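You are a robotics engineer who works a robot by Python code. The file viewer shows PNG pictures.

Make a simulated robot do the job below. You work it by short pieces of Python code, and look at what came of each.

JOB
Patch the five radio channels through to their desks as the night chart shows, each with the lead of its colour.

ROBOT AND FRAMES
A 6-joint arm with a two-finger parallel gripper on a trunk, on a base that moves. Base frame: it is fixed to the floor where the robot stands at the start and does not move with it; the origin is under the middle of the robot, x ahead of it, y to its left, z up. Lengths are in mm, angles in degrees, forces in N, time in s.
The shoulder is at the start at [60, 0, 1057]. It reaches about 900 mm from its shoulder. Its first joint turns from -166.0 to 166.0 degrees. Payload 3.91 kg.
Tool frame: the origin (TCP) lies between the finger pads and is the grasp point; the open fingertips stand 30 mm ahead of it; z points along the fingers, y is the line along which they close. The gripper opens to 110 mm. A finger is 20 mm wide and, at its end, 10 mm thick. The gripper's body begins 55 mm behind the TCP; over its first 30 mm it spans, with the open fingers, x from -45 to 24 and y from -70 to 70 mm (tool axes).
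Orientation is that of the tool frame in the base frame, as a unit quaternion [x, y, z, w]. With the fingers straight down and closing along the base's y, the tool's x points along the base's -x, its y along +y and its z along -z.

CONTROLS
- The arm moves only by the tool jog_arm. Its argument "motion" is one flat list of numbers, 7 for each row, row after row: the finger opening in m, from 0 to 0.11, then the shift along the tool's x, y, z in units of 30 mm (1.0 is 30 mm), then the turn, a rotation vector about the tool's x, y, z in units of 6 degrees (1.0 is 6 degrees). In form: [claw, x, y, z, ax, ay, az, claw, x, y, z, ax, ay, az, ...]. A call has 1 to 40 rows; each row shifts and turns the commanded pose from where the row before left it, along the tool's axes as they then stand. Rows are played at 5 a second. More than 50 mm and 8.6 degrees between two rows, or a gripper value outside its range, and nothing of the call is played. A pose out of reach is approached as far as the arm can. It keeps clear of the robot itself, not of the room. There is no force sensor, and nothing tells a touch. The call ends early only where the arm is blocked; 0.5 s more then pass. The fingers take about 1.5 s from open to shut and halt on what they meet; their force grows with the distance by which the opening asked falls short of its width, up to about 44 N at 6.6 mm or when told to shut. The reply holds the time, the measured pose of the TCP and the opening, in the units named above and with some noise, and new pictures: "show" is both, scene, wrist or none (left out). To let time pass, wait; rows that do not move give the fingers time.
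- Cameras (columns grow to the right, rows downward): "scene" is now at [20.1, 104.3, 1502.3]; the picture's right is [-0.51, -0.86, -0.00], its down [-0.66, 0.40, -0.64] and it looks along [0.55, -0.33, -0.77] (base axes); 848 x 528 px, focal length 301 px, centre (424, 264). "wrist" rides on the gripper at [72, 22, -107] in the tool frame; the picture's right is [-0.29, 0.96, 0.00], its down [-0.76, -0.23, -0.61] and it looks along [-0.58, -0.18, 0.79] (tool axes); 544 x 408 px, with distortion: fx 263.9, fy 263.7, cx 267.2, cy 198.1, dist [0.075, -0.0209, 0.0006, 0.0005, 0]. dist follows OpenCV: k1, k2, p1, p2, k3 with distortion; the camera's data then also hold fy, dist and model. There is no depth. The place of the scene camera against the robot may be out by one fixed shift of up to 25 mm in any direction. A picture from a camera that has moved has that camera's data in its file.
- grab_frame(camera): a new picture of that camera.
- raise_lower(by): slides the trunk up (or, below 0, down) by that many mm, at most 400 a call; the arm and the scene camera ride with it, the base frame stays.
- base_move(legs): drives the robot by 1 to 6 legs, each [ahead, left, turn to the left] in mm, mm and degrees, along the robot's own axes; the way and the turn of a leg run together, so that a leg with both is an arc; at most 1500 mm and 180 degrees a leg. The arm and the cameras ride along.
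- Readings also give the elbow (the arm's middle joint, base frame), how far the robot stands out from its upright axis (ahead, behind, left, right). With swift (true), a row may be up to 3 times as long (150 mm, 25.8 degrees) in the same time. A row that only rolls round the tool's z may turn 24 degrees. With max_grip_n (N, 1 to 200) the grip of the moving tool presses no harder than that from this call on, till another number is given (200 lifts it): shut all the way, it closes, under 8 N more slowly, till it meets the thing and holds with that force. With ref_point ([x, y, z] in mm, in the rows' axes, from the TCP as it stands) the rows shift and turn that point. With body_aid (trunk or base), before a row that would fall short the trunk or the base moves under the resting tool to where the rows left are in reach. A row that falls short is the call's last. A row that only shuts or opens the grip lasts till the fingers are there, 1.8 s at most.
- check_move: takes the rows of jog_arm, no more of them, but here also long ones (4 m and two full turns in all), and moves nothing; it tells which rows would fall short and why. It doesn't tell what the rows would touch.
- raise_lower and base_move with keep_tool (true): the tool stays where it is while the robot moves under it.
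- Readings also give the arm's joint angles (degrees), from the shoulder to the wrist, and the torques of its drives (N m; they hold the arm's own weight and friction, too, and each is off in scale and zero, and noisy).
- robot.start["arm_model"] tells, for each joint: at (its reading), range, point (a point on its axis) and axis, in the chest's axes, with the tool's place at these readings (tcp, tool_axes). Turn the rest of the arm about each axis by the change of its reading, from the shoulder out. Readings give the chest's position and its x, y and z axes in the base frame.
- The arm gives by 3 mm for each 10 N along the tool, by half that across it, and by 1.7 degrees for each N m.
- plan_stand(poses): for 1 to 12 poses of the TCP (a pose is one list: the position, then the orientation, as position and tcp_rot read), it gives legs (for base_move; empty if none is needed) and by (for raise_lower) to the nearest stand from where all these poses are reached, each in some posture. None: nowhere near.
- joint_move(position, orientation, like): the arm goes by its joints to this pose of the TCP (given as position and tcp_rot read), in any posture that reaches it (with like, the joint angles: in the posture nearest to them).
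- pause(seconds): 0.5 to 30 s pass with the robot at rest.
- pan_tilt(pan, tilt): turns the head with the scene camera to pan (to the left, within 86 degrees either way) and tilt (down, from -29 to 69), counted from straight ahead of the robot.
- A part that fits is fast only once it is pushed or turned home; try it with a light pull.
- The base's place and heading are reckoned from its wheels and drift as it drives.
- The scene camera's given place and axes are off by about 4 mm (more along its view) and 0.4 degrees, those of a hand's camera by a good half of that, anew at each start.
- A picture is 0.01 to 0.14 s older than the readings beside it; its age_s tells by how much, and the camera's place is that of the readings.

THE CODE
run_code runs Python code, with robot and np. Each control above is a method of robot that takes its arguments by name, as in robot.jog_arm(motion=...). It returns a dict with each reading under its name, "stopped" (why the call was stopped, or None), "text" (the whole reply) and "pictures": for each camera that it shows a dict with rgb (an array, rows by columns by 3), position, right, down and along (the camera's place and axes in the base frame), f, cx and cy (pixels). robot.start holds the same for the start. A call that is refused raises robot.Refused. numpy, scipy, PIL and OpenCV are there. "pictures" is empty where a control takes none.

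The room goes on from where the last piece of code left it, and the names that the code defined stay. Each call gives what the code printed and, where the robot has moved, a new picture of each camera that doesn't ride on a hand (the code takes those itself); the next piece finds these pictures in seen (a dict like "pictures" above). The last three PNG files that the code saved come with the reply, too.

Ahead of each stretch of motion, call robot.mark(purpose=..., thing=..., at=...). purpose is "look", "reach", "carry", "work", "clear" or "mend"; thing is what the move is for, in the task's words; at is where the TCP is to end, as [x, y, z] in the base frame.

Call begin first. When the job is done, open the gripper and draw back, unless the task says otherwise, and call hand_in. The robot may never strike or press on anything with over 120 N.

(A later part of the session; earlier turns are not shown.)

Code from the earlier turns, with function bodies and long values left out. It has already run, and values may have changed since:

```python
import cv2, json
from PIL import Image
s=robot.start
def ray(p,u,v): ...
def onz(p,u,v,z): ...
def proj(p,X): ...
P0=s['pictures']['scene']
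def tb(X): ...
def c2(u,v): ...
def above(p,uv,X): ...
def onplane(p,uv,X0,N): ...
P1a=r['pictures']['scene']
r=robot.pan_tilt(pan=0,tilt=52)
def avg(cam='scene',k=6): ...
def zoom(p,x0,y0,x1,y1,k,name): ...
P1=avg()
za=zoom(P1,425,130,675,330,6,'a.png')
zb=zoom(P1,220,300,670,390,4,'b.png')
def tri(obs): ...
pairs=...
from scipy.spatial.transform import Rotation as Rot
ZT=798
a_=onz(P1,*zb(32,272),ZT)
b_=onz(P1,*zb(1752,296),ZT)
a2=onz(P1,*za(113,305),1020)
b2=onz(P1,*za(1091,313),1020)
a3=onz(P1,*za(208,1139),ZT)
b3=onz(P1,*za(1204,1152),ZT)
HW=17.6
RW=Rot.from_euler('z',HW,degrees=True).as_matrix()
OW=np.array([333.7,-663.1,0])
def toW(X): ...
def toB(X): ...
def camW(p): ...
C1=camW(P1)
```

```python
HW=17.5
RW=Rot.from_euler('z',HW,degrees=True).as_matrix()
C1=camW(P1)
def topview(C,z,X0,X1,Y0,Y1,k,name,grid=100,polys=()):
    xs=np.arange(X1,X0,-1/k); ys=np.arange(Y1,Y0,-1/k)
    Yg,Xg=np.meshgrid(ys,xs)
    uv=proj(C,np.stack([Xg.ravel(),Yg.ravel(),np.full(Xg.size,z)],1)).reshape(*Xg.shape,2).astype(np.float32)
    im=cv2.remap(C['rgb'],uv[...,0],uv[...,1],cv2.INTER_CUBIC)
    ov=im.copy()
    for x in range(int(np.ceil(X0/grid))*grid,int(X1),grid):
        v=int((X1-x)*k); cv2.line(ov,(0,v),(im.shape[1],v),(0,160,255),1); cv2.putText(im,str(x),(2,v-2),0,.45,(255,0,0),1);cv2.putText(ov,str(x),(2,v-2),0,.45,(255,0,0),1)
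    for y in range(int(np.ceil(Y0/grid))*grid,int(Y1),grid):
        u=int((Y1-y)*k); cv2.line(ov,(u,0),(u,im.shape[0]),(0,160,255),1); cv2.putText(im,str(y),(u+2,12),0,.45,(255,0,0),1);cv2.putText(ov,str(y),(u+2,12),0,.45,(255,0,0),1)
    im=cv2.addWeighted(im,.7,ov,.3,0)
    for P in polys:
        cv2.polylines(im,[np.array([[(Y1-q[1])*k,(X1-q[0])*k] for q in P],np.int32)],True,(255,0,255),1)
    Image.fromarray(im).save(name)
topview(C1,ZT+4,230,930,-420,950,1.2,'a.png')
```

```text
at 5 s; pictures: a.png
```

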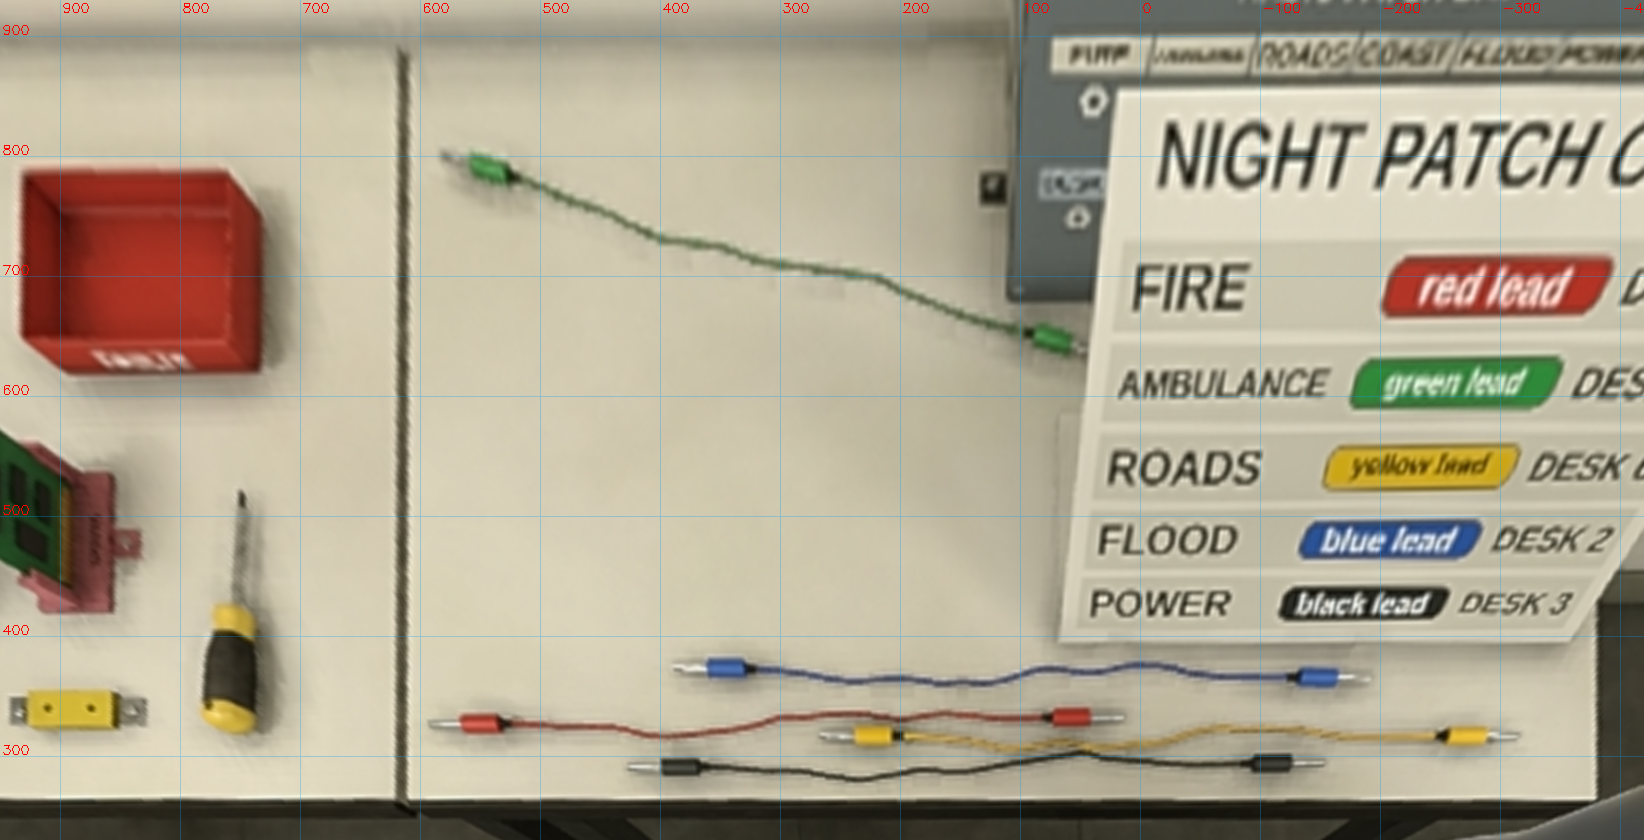

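```python
AM=s['arm_model']; JI=[0,1,3,4,5,6]
Q0=np.array(AM['at'])[JI]; PT=np.array(AM['point'])[JI]; AX=np.array(AM['axis'])[JI]; AX/=np.linalg.norm(AX,axis=1)[:,None]
LIM=np.array(AM['range'])[JI]; TCP0=np.array(AM['tcp']); RT0=np.array(AM['tool_axes']).T
def fk(q,full=False):
    R=np.eye(3);t=np.zeros(3);pts=[];axs=[]
    for i in range(6):
        pts.append(R@PT[i]+t);axs.append(R@AX[i])
        Ri=Rot.from_rotvec(AX[i]*np.radians(q[i]-Q0[i])).as_matrix()
        t=t+R@(PT[i]-Ri@PT[i]);R=R@Ri
    p=R@TCP0+t;Rr=R@RT0
    return (p,Rr,np.array(pts),np.array(axs)) if full else (p,Rr)
CH={}
def setchest(r):
    CH['p']=toW(r['chest position']);CH['R']=RW.T@np.array(r['chest axes']).T
def fkW(q,ch=None):
    ch=ch or CH;p,R=fk(q);return ch['p']+ch['R']@p,ch['R']@R
def ik(pW,RWt,q0,ch=None,it=80):
    ch=ch or CH;p=ch['R'].T@(pW-ch['p']);Rt=ch['R'].T@RWt;q=np.array(q0,float)
    for _ in range(it):
        pc,Rc,pts,axs=fk(q,True)
        er=np.r_[p-pc,200*Rot.from_matrix(Rt@Rc.T).as_rotvec()]
        if np.linalg.norm(er)<0.02:break
        J=np.vstack([np.cross(axs,pc-pts).T,200*axs.T])
        dq=np.degrees(J.T@np.linalg.solve(J@J.T+4*np.eye(6),er))
        dq*=min(1,15/np.abs(dq).max());q=np.clip(q+dq,LIM[:,0],LIM[:,1])
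    return q,np.linalg.norm(er)
def ikall(pW,R,ch=None):
    out=[]
    for j5,j6,j7 in [(0,60,0),(0,60,120),(0,60,-120),(90,40,90),(-90,40,-90),(90,-40,90),(-90,-40,-90)]:
        q,er=ik(pW,R,[10,40,70,j5,j6,j7],ch)
        if er<.5 and not any(np.abs(q-o).max()<2 for o in out): out.append(q)
    return out
def Rgrip(h,p,roll=0):
    # hand for a plug heading h, pitched p below level, camera over the plug's tip
    a=np.array([np.cos(np.radians(h)),np.sin(np.radians(h)),0]);up=np.array([0,0,1.])
    z=a*np.cos(np.radians(p))-up*np.sin(np.radians(p));x=a*np.sin(np.radians(p))+up*np.cos(np.radians(p))
    return Rot.from_rotvec(a*np.radians(roll)).as_matrix()@np.stack([x,np.cross(z,x),z],1)
def Rchart(yaw,tilt=28.8):
    z=np.array([-np.sin(np.radians(tilt)),0,-np.cos(np.radians(tilt))]);x=np.array([0,-1.,0])
    return Rot.from_euler('z',yaw,degrees=True).as_matrix()@np.stack([x,np.cross(z,x),z],1)
np.set_printoptions(precision=0)
for st in [(20,190,1057),(20,190,1140)]:
    ch={'p':np.array(st,float),'R':np.eye(3)};print('stand',st)
    R=Rchart(0);print(' chart',ikall(np.array([545,-146,1065])+R[:,2]*15,R,ch),ikall(np.array([545,-146,1065])-R[:,2]*80,R,ch))
    R=Rchart(-90);print(' park',ikall(np.array([558,560,1065])+R[:,2]*15,R,ch))
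    for nm,P,h in [('g2',(646,76,806),-88),('b2',(363,-148,806),-90),('r2',(331,57,806),-90),('y2',(315,-271,806),-90),('k2',(293,-109,806),-90),('D1',(659,61,871),0),('D6',(659,-264,871),0),('FIRE',(659,61,944),0),('POWER',(659,-264,944),0),('b1',(372,343,806),95),('g1',(720,350,806),72),('y1',(370,120,806),125)]:
        R=Rgrip(h,45);print(' ',nm,ikall(np.array(P)-R[:,2]*29,R,ch))
```

```text
stand (20, 190, 1057)
 chart [] []
 park [array([-30.,  44.,  59.,  28.,  64.,  21.]), array([ -30.,   44.,   59., -152.,  -64., -159.])]
  g2 [array([ -5.,  69.,  62., -52.,  64., -57.]), array([ -5.,  69.,  62., 128., -64., 123.])]
  b2 [array([  31.,   52.,  112., -105.,   39.,  -22.]), array([ 31.,  52., 112.,  75., -39., 158.])]
  r2 [array([ -7.,  51., 126., -80.,  45.,  -4.])]
  y2 [array([  52.,   54.,  103., -119.,   30.,  -28.]), array([ 52.,  54., 103.,  61., -30., 152.])]
  k2 [array([  32.,   51.,  126., -120.,   44.,   -3.])]
  D1 [array([ 17.,  48.,  94., 116.,  14.,  51.]), array([  17.,   48.,   94.,  -64.,  -14., -129.])]
  D6 [array([48., 69., 48., 52., 42., 99.]), array([  48.,   69.,   48., -128.,  -42.,  -81.])]
  FIRE [array([17., 39., 94., 73., 13., 95.]), array([  17.,   39.,   94., -107.,  -13.,  -85.])]
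  POWER [array([ 48.,  62.,  48.,  46.,  46., 107.]), array([  48.,   62.,   48., -134.,  -46.,  -74.])]
  b1 [array([  2.,  52., 116.,  72.,  48.,  16.]), array([   2.,   52.,  117., -108.,  -48., -164.])]
  g1 [array([-0., 72., 54., 57., 53., 72.]), array([  -0.,   72.,   55., -123.,  -53., -108.])]
  y1 [array([28., 58., 92., 20., 73., 14.]), array([  28.,   58.,   92., -161.,  -73., -166.])]
stand (20, 190, 1140)
 chart [array([  31.,   67.,   32.,  -15.,  106., -122.])] []
 park [array([-30.,  50.,  64.,  31.,  54.,  14.]), array([ -30.,   50.,   64., -149.,  -54., -166.])]
  g2 [array([ -5.,  80.,  57., -54.,  61., -52.]), array([ -5.,  80.,  57., 126., -61., 128.])]
  b2 [array([  31.,   67.,  106., -115.,   42.,   -8.]), array([ 31.,  67., 106.,  65., -42., 172.])]
  r2 [array([ -7.,  69., 119., -91.,  45.,  11.]), array([  -7.,   69.,  119.,   89.,  -45., -169.])]
  y2 [array([  52.,   68.,   98., -130.,   35.,  -15.]), array([ 52.,  68.,  98.,  50., -35., 165.])]
  k2 [array([  32.,   69.,  119., -128.,   50.,    9.]), array([  32.,   69.,  119.,   52.,  -50., -171.])]
  D1 [array([ 17.,  60.,  92., 141.,  20.,  25.]), array([  17.,   60.,   92.,  -39.,  -20., -155.])]
  D6 [array([48., 78., 45., 58., 38., 91.]), array([  48.,   78.,   45., -122.,  -38.,  -89.])]
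  FIRE [array([ 17.,  50.,  94., 121.,  14.,  46.]), array([  17.,   50.,   94.,  -59.,  -14., -134.])]
  POWER [array([48., 70., 48., 52., 41., 98.]), array([  48.,   70.,   48., -128.,  -41.,  -82.])]
  b1 [array([  2.,  67., 111.,  81.,  45.,   3.])]
  g1 [array([-0., 83., 49., 60., 51., 67.]), array([  -0.,   83.,   49., -120.,  -51., -113.])]
  y1 [array([28., 70., 87., 20., 66., 11.]), array([  28.,   70.,   87., -160.,  -66., -169.])]
at 5 s; pictures: none, as the robot has not moved
```

```python
def mark(purpose,thing,pW): robot.mark(purpose=purpose,thing=thing,at=[round(float(v),1) for v in toB(pW)])
cur=toW(r['position'])
mark('reach','night chart',cur+[25,190,0])
r=robot.base_move(legs=[[28,190,0]])
print(r['text']); P2a=r['pictures']['scene']
mark('reach','night chart',cur+[25,190,88])
r=robot.raise_lower(by=88)
print(r['text'])
setchest(r); print(CH)
C2=camW(avg())
```

```text
t: 7.0
position: [584.3, -789.6, 1083.1]
tcp_rot: [-0.161, 0.987, 0.001, 0.0]
finger_gap: 109.8
joint angles: [74.4, 19.3, 0.0, 86.6, 0.0, 74.1, -74.4]
joint torques: [0.0, -12.56, -0.08, -6.43, 0.03, 0.16, -0.06]
elbow: [408.6, -530.4, 1411.2]
trunk travel left (down, up): [-497.0, 93.0]
robot x, y, heading: [299.8, -468.2, 18.6]
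stands out: [296.0, 296.0, 296.0, 463.0]
chest position: [299.6, -471.5, 1057.1]
chest axes: [[0.9482, 0.3176, 0.0002], [-0.3176, 0.9482, 0.0009], [0.0001, -0.001, 1.0]]
head pan, tilt: [0.0, 52.0]
t: 8.7
position: [585.3, -788.2, 1171.4]
tcp_rot: [-0.161, 0.987, 0.001, 0.0]
finger_gap: 109.8
joint angles: [74.5, 19.3, 0.0, 86.5, 0.0, 74.2, -74.5]
joint torques: [0.14, -12.59, 0.24, -6.83, 0.01, 0.13, 0.01]
elbow: [411.1, -527.2, 1498.3]
trunk travel left (down, up): [-585.0, 5.0]
robot x, y, heading: [299.8, -468.1, 18.6]
stands out: [296.0, 296.0, 296.0, 462.0]
chest position: [299.2, -471.9, 1143.5]
chest axes: [[0.9482, 0.3176, 0.0001], [-0.3176, 0.9482, 0.0003], [0.0, -0.0003, 1.0]]
head pan, tilt: [0.0, 52.0]
{'p': array([  25.,  193., 1144.]), 'R': array([[ 1., -0., -0.],
       [ 0.,  1., -0.],
       [ 0.,  0.,  1.]])}
at 9 s; pictures: scene
```

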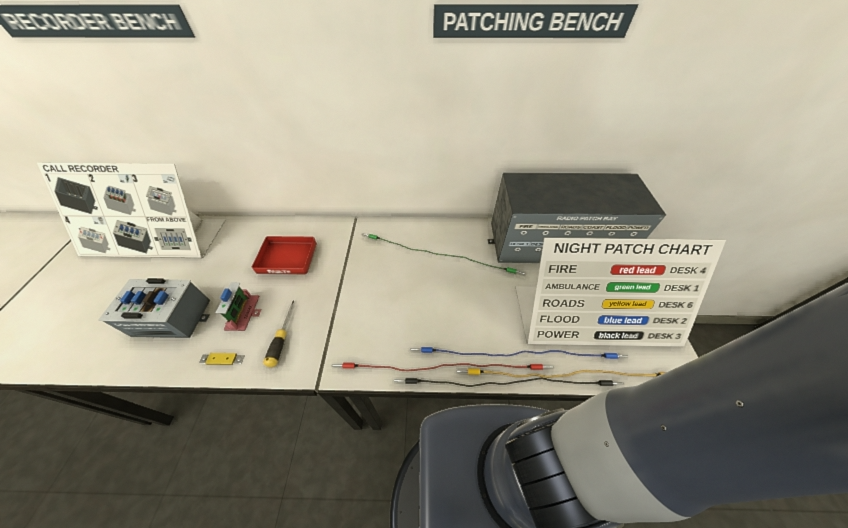

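```python
np.set_printoptions(precision=1)
zd=zoom(C2,480,165,740,360,6,'a.png')
topview(C2,ZT+4,230,930,-420,950,1.2,'b.png')
print(C2['position'])
```

```text
[  54.4  346.  1586.9]
at 9 s; pictures: a.png, b.png
```

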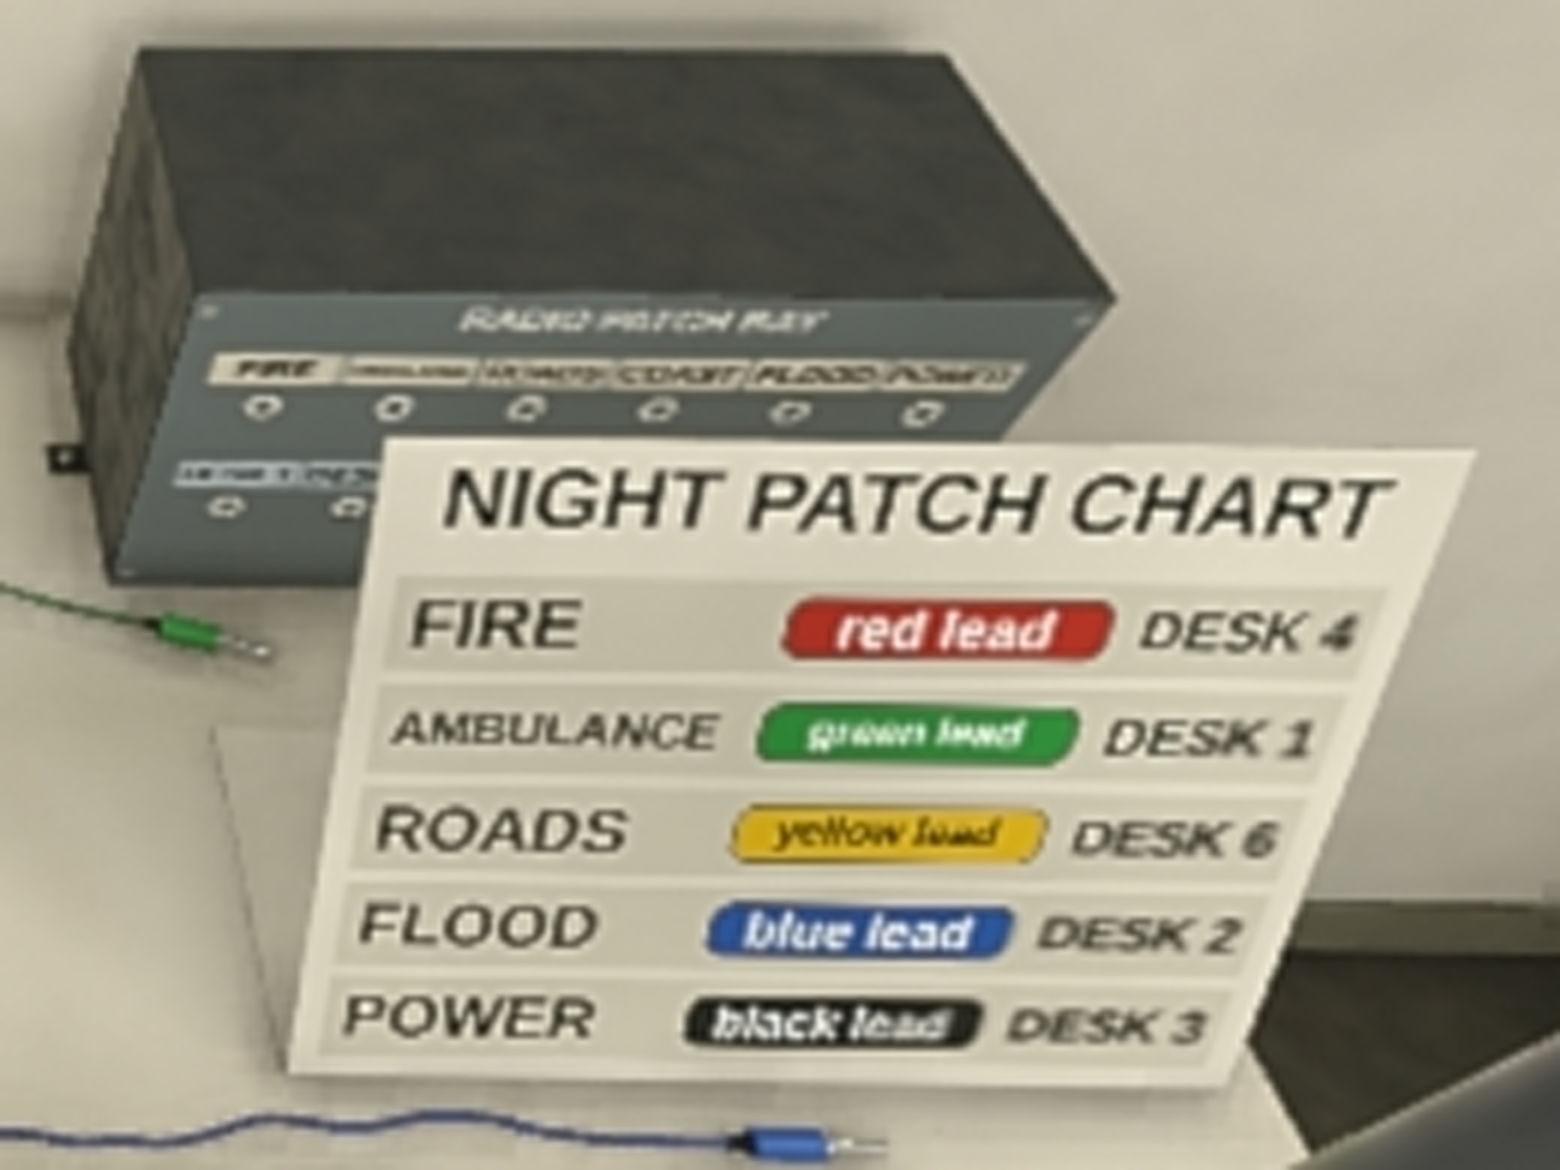

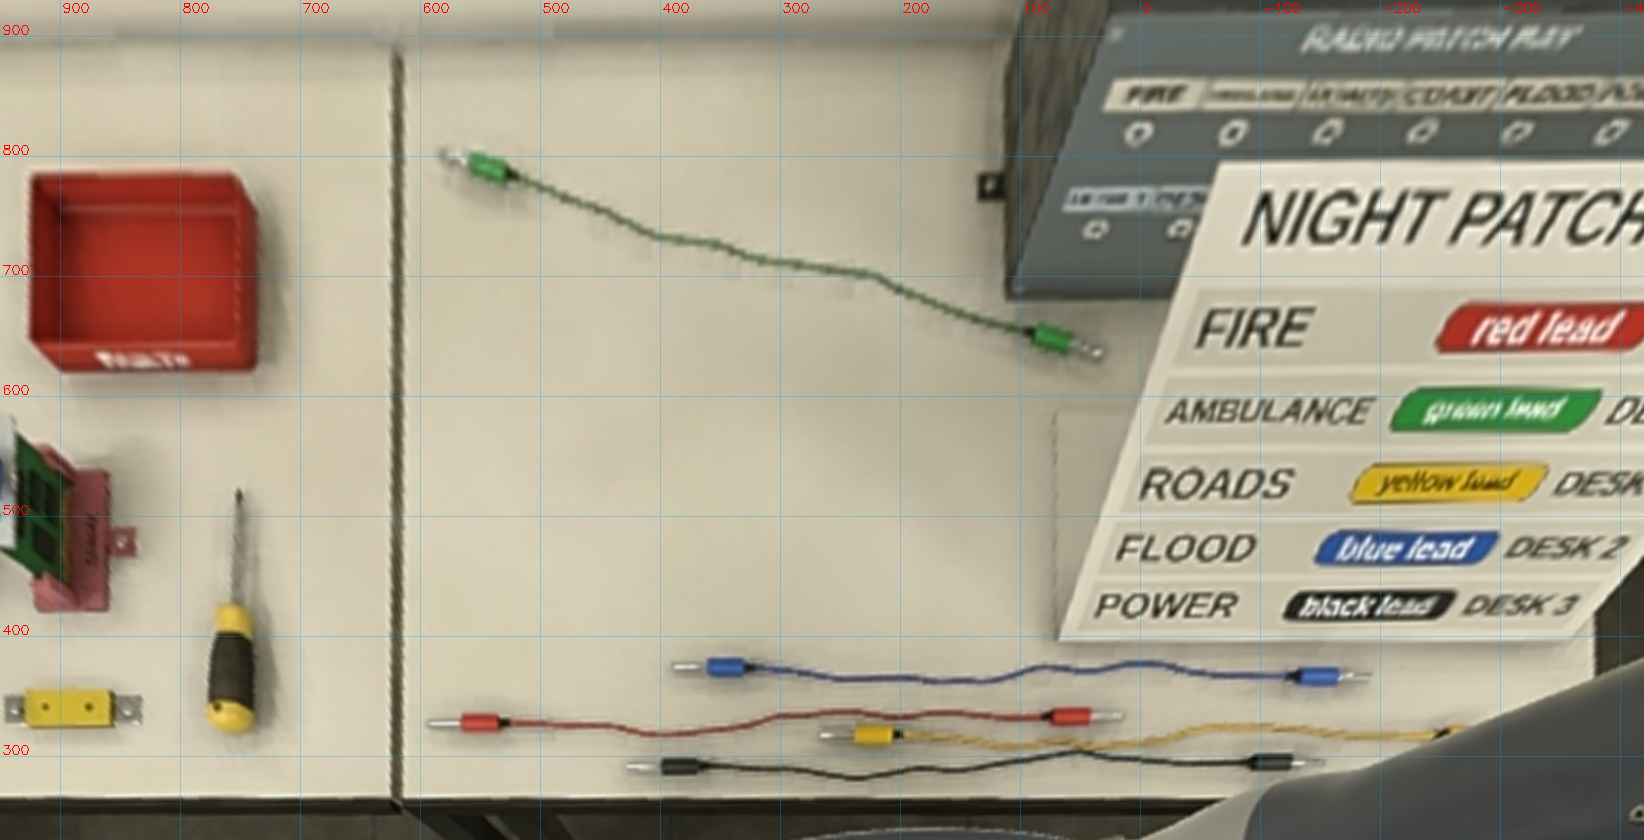

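```python
from scipy.spatial.transform import Slerp
ST={}
def poseW(r): return toW(r['position']),RW.T@Rot.from_quat(r['tcp_rot']).as_matrix()
def sync(r,cmd=True):
    setchest(r);ST['r']=r;ST['q']=np.array(r['joint angles'])[JI];ST['pm'],ST['Rm']=poseW(r)
    if cmd: ST['p'],ST['R']=ST['pm'].copy(),ST['Rm'].copy()
sync(r);ST['g']=110
def dense(wps,step=42,rstep=7.5,blend=0,p0=None,R0=None,g0=None):
    # wps: (p,R,gap[,step]) ; returns poses per row, corners rounded
    p=ST['p'] if p0 is None else p0;R=ST['R'] if R0 is None else R0;g=ST['g'] if g0 is None else g0;out=[]
    for w in wps:
        P=np.array(w[0],float);Rn=R if w[1] is None else w[1];gn=g if w[2] is None else w[2];st=w[3] if len(w)>3 else step
        ang=np.degrees(Rot.from_matrix(R.T@Rn).magnitude())
        n=max(1,int(np.ceil(max(np.linalg.norm(P-p)/st,ang/rstep)-1e-6)))
        sl=Slerp([0,1],Rot.from_matrix([R,Rn]))
        for i in range(1,n+1):
            t=i/n;out.append([p+(P-p)*t,sl(t).as_matrix(),g+(gn-g)*t])
        p,R,g=P,Rn,gn
    for _ in range(blend):
        ps=[ST['p'] if p0 is None else p0]+[o[0] for o in out]
        for i in range(len(out)-1): out[i][0]=.25*ps[i]+.5*ps[i+1]+.25*ps[i+2]
    return out
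def rows(path):
    p,R=ST['p'],ST['R'];m=[]
    for P,Rn,g in path:
        m+=[min(.11,max(0,g/1000))]+list(R.T@(P-p)/30)+list(np.degrees(Rot.from_matrix(R.T@Rn).as_rotvec())/6);p,R=P,Rn
    return [float(v) for v in m]
def sim(path,every=1):
    q=ST['q'].copy()
    for i,(P,R,g) in enumerate(path):
        qn,er=ik(P,R,q)
        if i%every==0 or i==len(path)-1 or er>.5: print(i,P.round(0),qn.round(0),'dq',round(np.abs(qn-q).max()),'ERR %.1f'%er if er>.5 else '')
        q=qn
def check(path): print(robot.check_move(motion=rows(path))['text'])
def play(path,quiet=False,**kw):
    assert len(path)<=40,len(path)
    r=robot.jog_arm(motion=rows(path),**kw)
    ST['p'],ST['R'],ST['g']=path[-1][0].copy(),path[-1][1].copy(),path[-1][2]
    sync(r,cmd=False)
    dR=np.degrees(Rot.from_matrix(ST['Rm']@ST['R'].T).as_rotvec())
    if r['stopped']: print('STOPPED',r['stopped'],r['text'])
    if not quiet: print('t',r['t'],'at',ST['pm'].round(1),'err',(ST['pm']-ST['p']).round(1),dR.round(2),'gap',r['finger_gap'],'q',ST['q'],'tq',np.array(r['joint torques'])[JI].round(2).tolist(),'chest z',round(CH['p'][2],1))
    return r
def wrist(k=4): return camW(avg('wrist',k))
def save(C,name,k=2): Image.fromarray(cv2.resize(C['rgb'],None,fx=k,fy=k,interpolation=cv2.INTER_CUBIC)).save(name)
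path=dense([((400,-155,1165),Rchart(0,0),70)])
sim(path,3);check(path)
mark('reach','night chart',path[-1][0])
r=play(path)
Wa=wrist();save(Wa,'a.png')
```

```text
0 [ 219. -192. 1171.] [ 72.  20.  86.   0.  74. -79.] dq 5 
3 [ 268. -182. 1169.] [ 65.  21.  85.   0.  74. -95.] dq 5 
6 [ 318. -172. 1168.] [  59.   23.   82.    0.   75. -110.] dq 5 
9 [ 367. -162. 1166.] [  53.   27.   78.   -0.   76. -127.] dq 5 
11 [ 400. -155. 1165.] [  49.   29.   74.   -0.   77. -138.] dq 6 
every row is in reach
t 11.6 at [ 400.6 -155.5 1165.6] err [ 0.6 -0.5  0.6] [-0.2  0.1 -0.2] gap 70.0 q [  49.    28.9   74.3   -0.1   76.8 -137.8] tq [-0.47, -15.04, -6.61, -0.06, -0.1, -0.1] chest z 1143.6
at 12 s; pictures: scene, a.png
```

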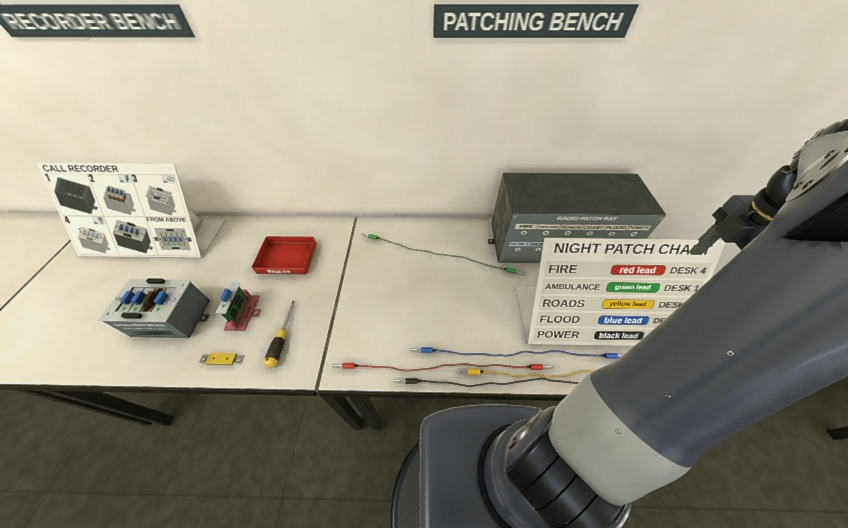

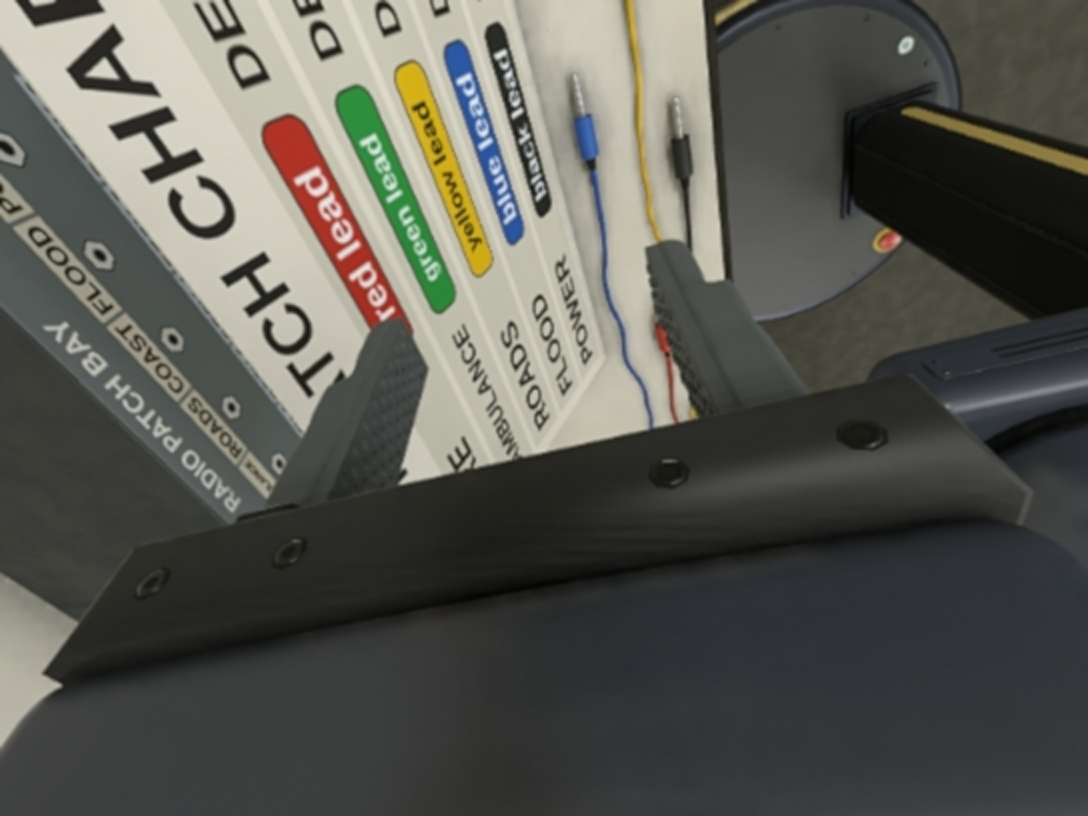

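```python
def overlay(C,pts,name,k=2,lines=(),box=None):
    x0,y0,x1,y1=box or (0,0,C['rgb'].shape[1],C['rgb'].shape[0])
    im=cv2.resize(C['rgb'][y0:y1,x0:x1],None,fx=k,fy=k,interpolation=cv2.INTER_CUBIC)
    f=lambda X:((proj(C,X)-[x0,y0]+.5)*k-.5)
    for L in lines:
        L=np.array(L,float);pp=np.concatenate([np.linspace(L[i],L[i+1],20) for i in range(len(L)-1)])
        ok=((pp-C['position'])@C['along'])/np.linalg.norm(pp-C['position'],axis=1)>.55
        if ok.sum()>1: cv2.polylines(im,[(f(pp[ok])*16).astype(np.int32)],False,(255,0,255),1,cv2.LINE_AA,4)
    for X in pts:
        u=f(X)[0]
        if np.abs(u).max()<5000: cv2.circle(im,(int(u[0]*16),int(u[1]*16)),3*16,(0,255,255),1,cv2.LINE_AA,4)
    Image.fromarray(im).save(name)
h2=lambda u,v,k=2:((u+.5)/k-.5,(v+.5)/k-.5)
TL=tri([(C1,za(244,433)),(C2,zd(385,437)),(camW(P0),c2(718,228))]);TR=tri([(C1,za(1412,438)),(C2,zd(1477,451)),(camW(P0),c2(1002,83))])
print(TL,TR)
J2=[onplane(C2,zd(*q),np.array([680,0,0.]),np.array([1,0,0.])) for q in [(263,407),(394,409),(527,410),(658,411),(790,412),(922,413),(226,506),(347,507)]]
print(np.array(J2))
overlay(Wa,J2+[(363.5,-147.7,806),(292.7,-108.7,806)],'a.png',lines=[[TL[0],TR[0]],[(397.5,65.8,798),(396.5,-361,798)],[(680,110,1020),(680,-309,1020)]])
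for i,q in [(4,(98,255)),(3,(172,340)),(2,(231,407)),(1,(279,463))]:
    print(i,tri([(C2,proj(C2,J2[i])[0]),(Wa,h2(*q))]))
```

```text
(array([ 542.6,   70.7, 1066. ]), np.float64(3.5081101460688093)) (array([ 542.9, -353.5, 1064.2]), np.float64(6.617901089584828))
[[ 680.    64.   944.4]
 [ 680.    -0.3  944.1]
 [ 680.   -65.2  944.6]
 [ 680.  -128.9  945.1]
 [ 680.  -193.   945.6]
 [ 680.  -256.9  946. ]
 [ 680.    64.   870. ]
 [ 680.     1.   870.5]]
4 (array([ 663.4, -178.3,  963.2]), np.float64(0.4315372171651695))
3 (array([ 664.9, -117. ,  961.5]), np.float64(0.5834384406894377))
2 (array([666.3, -55.8, 959.3]), np.float64(0.43447809713457874))
1 (array([668.2,   6.6, 957. ]), np.float64(0.47658139594414267))
at 12 s; pictures: a.png
```

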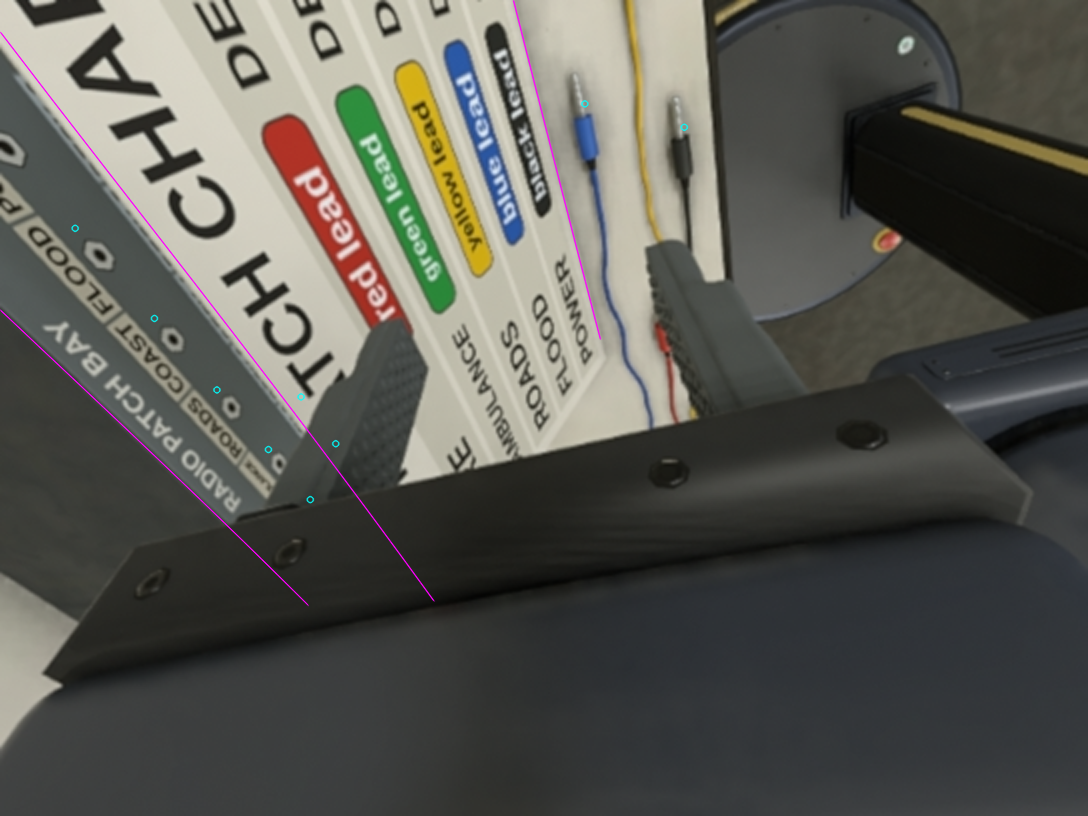

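```python
from scipy.optimize import least_squares
cor=[(J2[4],(98,255)),(J2[3],(172,340)),(J2[2],(231,407)),(J2[1],(279,463)),((363.5,-147.7,806),(586,137)),((292.7,-108.7,806),(682,157)),((397.5,65.8,798),(607,358))]
f=lambda t:np.concatenate([proj(Wa,np.array(X)+t)[0]-h2(*q) for X,q in cor])
o=least_squares(f,np.zeros(3));SH=o.x;print(SH,o.fun)
```

```text
[ 3.  20.1 -1.8] [ 0.6  1.9  0.4  1.   0.1  0.9  0.3  0.9  0.2 -2.3  0.2 -1.4 -2.9 -2. ]
at 12 s; pictures: none, as the robot has not moved
```

```python
path=dense([((548,-122,1118),Rchart(0,18),60,35)])
# keep high until over the edge
for i,o_ in enumerate(path): 
    t=(i+1)/len(path); o_[0][2]=1165-47*t*t
sim(path);check(path)
mark('reach','night chart',path[-1][0])
r=play(path)
Wb=wrist()
overlay(Wb,[j+SH for j in J2],'a.png',lines=[[TL[0]+SH,TR[0]+SH],np.array([(397.5,65.8,798),(396.5,-361,798)])+SH,np.array([(680,110,1020),(680,-309,1020)])+SH])
save(Wb,'b.png')
```

```text
0 [ 430. -148. 1163.] [  45.   33.   69.   -3.   81. -133.] dq 5 
1 [ 459. -142. 1157.] [  41.   37.   63.   -5.   85. -129.] dq 6 
2 [ 489. -135. 1148.] [  38.   43.   56.   -6.   90. -126.] dq 7 
3 [ 518. -129. 1135.] [  35.   49.   49.   -8.   94. -123.] dq 7 
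4 [ 548. -122. 1118.] [  32.   55.   40.   -9.  100. -121.] dq 9 
every row is in reach
t 13.1 at [ 546.4 -123.4 1118.4] err [-1.6 -1.4  0.4] [-0.3  0.2  0. ] gap 60.0 q [  32.2   54.6   41.4   -9.6   99.2 -121.3] tq [0.18, -21.85, -6.6, -0.06, 0.2, -0.08] chest z 1143.7
at 13 s; pictures: scene, a.png, b.png
```

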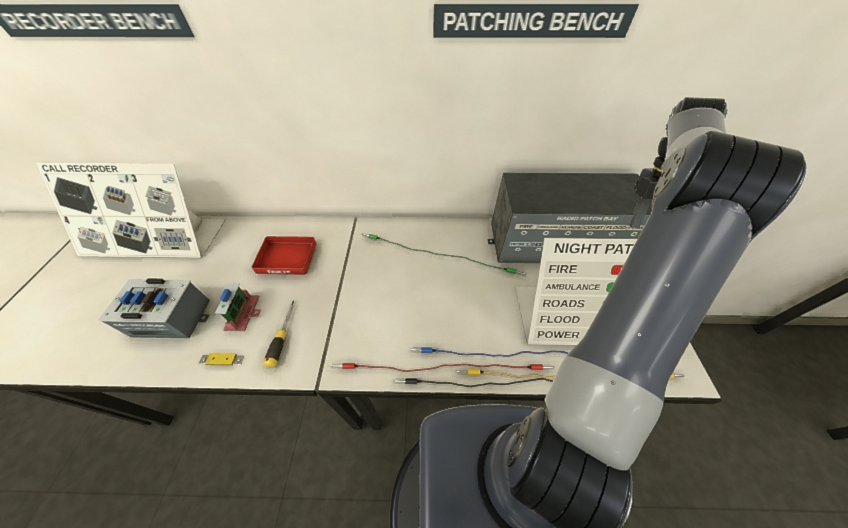

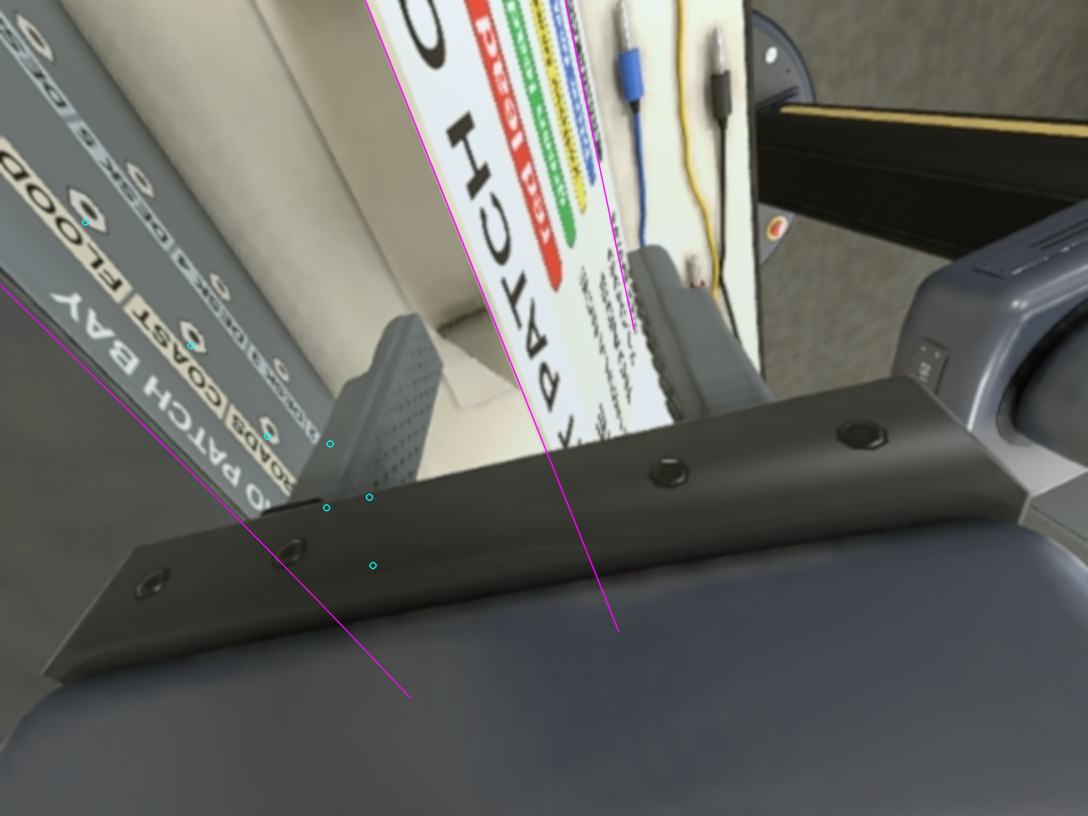

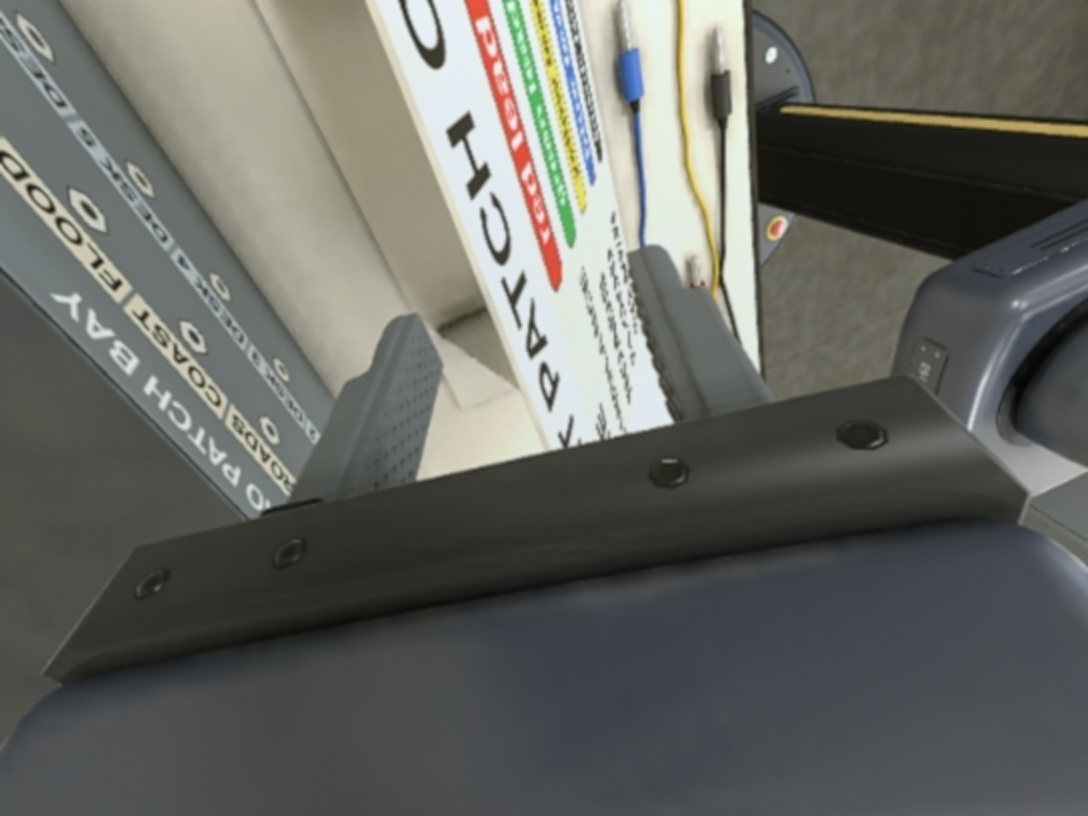

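```python
def lineplane(C,uvs):
    o,d1=ray(C,*uvs[0]);_,d2=ray(C,*uvs[1]);N=np.cross(d1,d2);N/=np.linalg.norm(N);return N,N@o
def edge_at(pl,Y):
    Aa=np.array([[N[0],N[2]] for N,c in pl]);b=np.array([c-N[1]*Y for N,c in pl]);x=np.linalg.lstsq(Aa,b,rcond=None)[0];return np.array([x[0],Y,x[1]])
pa=lineplane(Wa,[h2(0,50),h2(301,431)]);pb=lineplane(Wb,[h2(366,0),h2(543,449)])
for Y in (-200,-122,-50): print(edge_at([pa,pb],Y))
pa=lineplane(Wa,[h2(515,0),h2(607,358)]);pb=lineplane(Wb,[h2(572,0),h2(626,250)])
for Y in (-200,-122,-50): print('bottom',edge_at([pa,pb],Y))
for nm,a,b in [('b2',(586,137),(631,74)),('k2',(682,157),(722,96)),('FLOOD',(98,255),(87,210)),('COAST',(172,340),(191,338)),('ROADS',(231,407),(269,429))]:
    print(nm,tri([(Wa,h2(*a)),(Wb,h2(*b))]))
zoom(Wb,130,130,400,260,5,'a.png')
```

```text
[ 545.8 -200.  1065.9]
[ 546.2 -122.  1065.1]
[ 546.7  -50.  1064.4]
bottom [ 395.6 -200.   796.9]
bottom [ 395.5 -122.   800.2]
bottom [395.4 -50.  803.2]
b2 (array([ 367.9, -126.4,  811.1]), np.float64(0.39415552305336776))
k2 (array([297.4, -88.1, 810.5]), np.float64(0.4120128010966339))
FLOOD (array([ 676.7, -176.4,  949.6]), np.float64(0.4349182375268804))
COAST (array([ 678.9, -112.3,  947. ]), np.float64(0.6567836806542512))
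ROADS (array([678. , -49.7, 946.9]), np.float64(0.7911436747872179))
at 13 s; pictures: a.png
```

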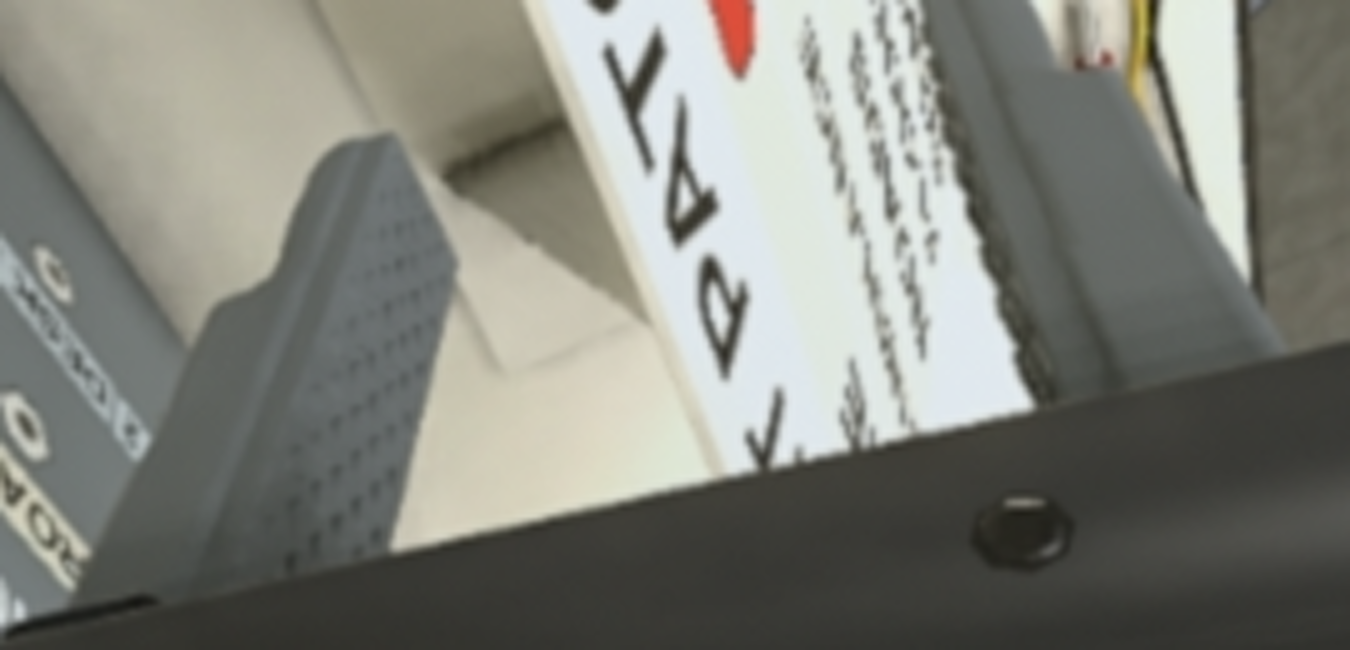

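```python
Rc=Rchart(0,30);top=np.array([545.3,-123,1065.5]);Gc=top+Rc[:,2]*25
path=dense([(top-Rc[:,2]*18+[-2,0,0],Rchart(0,25),40,20),(Gc,Rc,24,16)])
sim(path);check(path)
mark('reach','night chart',Gc)
r=play(path)
Wc=wrist()
overlay(Wc,[],'a.png',lines=[[top+[0,200,0],top-[0,200,0]]])
```

```text
0 [ 550. -122. 1100.] [  31.   58.   38.  -11.  102. -121.] dq 4 
1 [ 552. -123. 1081.] [  31.   62.   36.  -12.  104. -121.] dq 4 
2 [ 546. -123. 1069.] [  31.   63.   37.  -13.  103. -120.] dq 2 
3 [ 539. -123. 1056.] [  31.   63.   39.  -14.  103. -120.] dq 1 
4 [ 533. -123. 1044.] [  31.   64.   40.  -15.  102. -120.] dq 1 
every row is in reach
t 15.1 at [ 532.2 -125.8 1045.1] err [-0.6 -2.8  1.3] [-0.3 -0.1 -0.2] gap 24.0 q [  31.2   63.8   39.8  -14.9  102.2 -119.9] tq [0.06, -23.48, -6.41, -0.28, 0.45, 0.07] chest z 1143.7
at 15 s; pictures: scene, a.png
```

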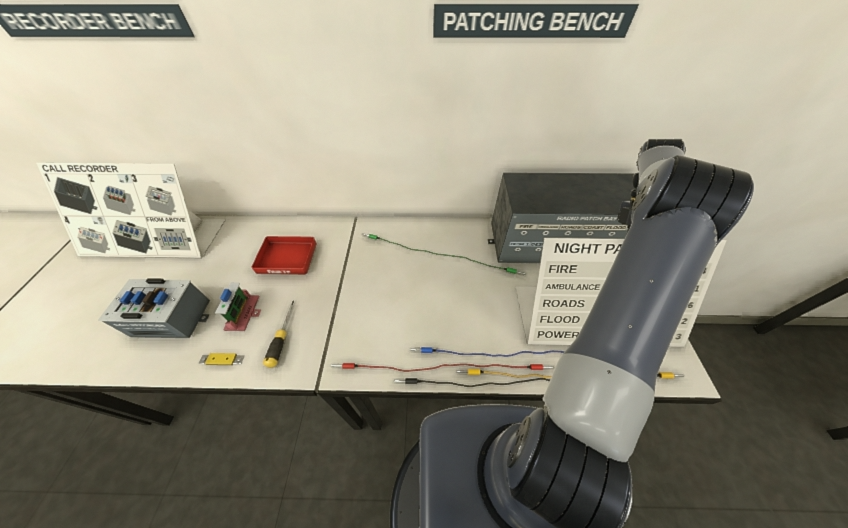

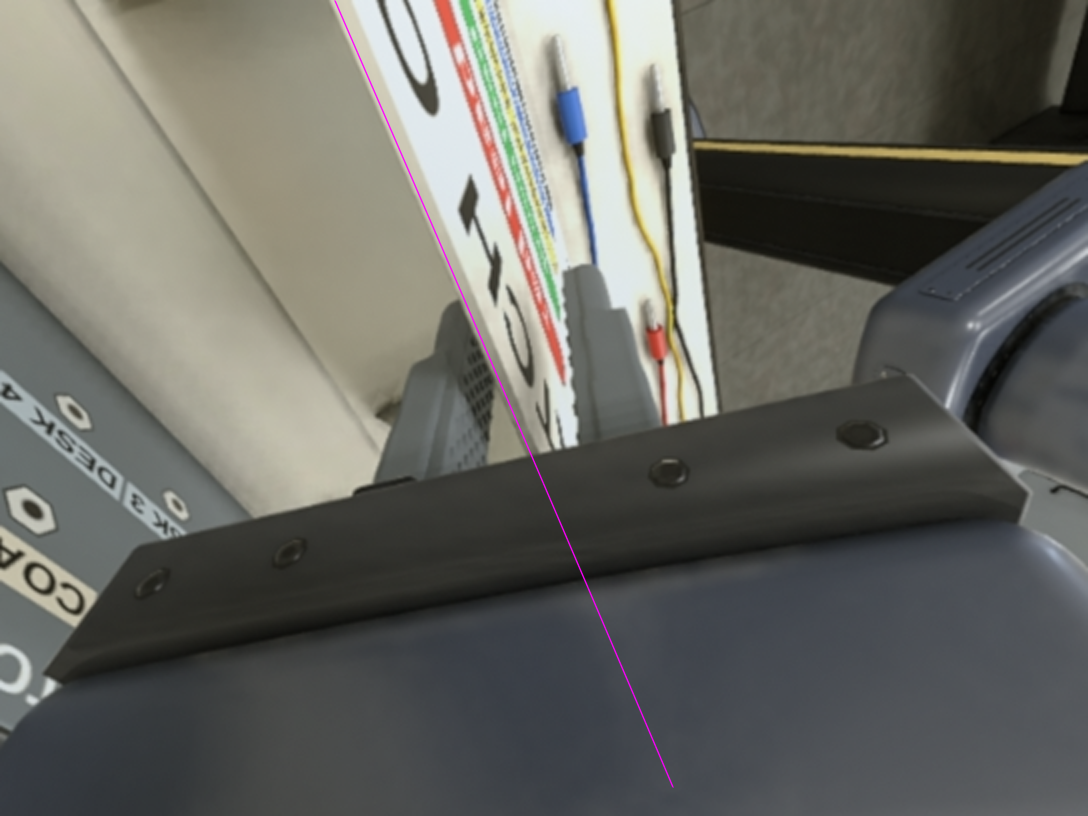

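```python
def reads(k=6):
    rs=[robot.grab_frame(camera='wrist') for _ in range(k)]
    return rs
t_=robot.grab_frame(camera='wrist');print(t_.keys())
Gc2=Gc+Rc[:,1]*2
r=play(dense([(Gc2,None,12),(Gc2,None,0)]))
W1=wrist()
mark('carry','night chart, out of the way of the patch bay',Gc2+[0,0,5])
r=play(dense([(Gc2+[0,0,5],None,0,3)]))
W2=wrist();save(W1,'a.png');save(W2,'b.png')
C3=camW(avg())
```

```text
dict_keys(['stopped', 'text', 'taken', 'pictures'])
t 15.8 at [ 530.3 -124.1 1044.7] err [-0.7 -1.1 -0.1] [-0.2 -0.2 -0.2] gap 2.7 q [  31.2   63.5   40.1  -14.9  102.2 -119.9] tq [0.16, -23.86, -6.4, -0.39, 0.64, -0.02] chest z 1143.6
t 16.8 at [ 531.7 -125.5 1049.9] err [ 0.6 -2.5  0.1] [-0.1 -0.  -0.1] gap 2.7 q [  31.3   63.2   39.9  -15.   102.8 -120. ] tq [-0.63, -24.66, -7.26, -0.61, 0.91, -0.06] chest z 1143.6
at 17 s; pictures: scene, a.png, b.png
```

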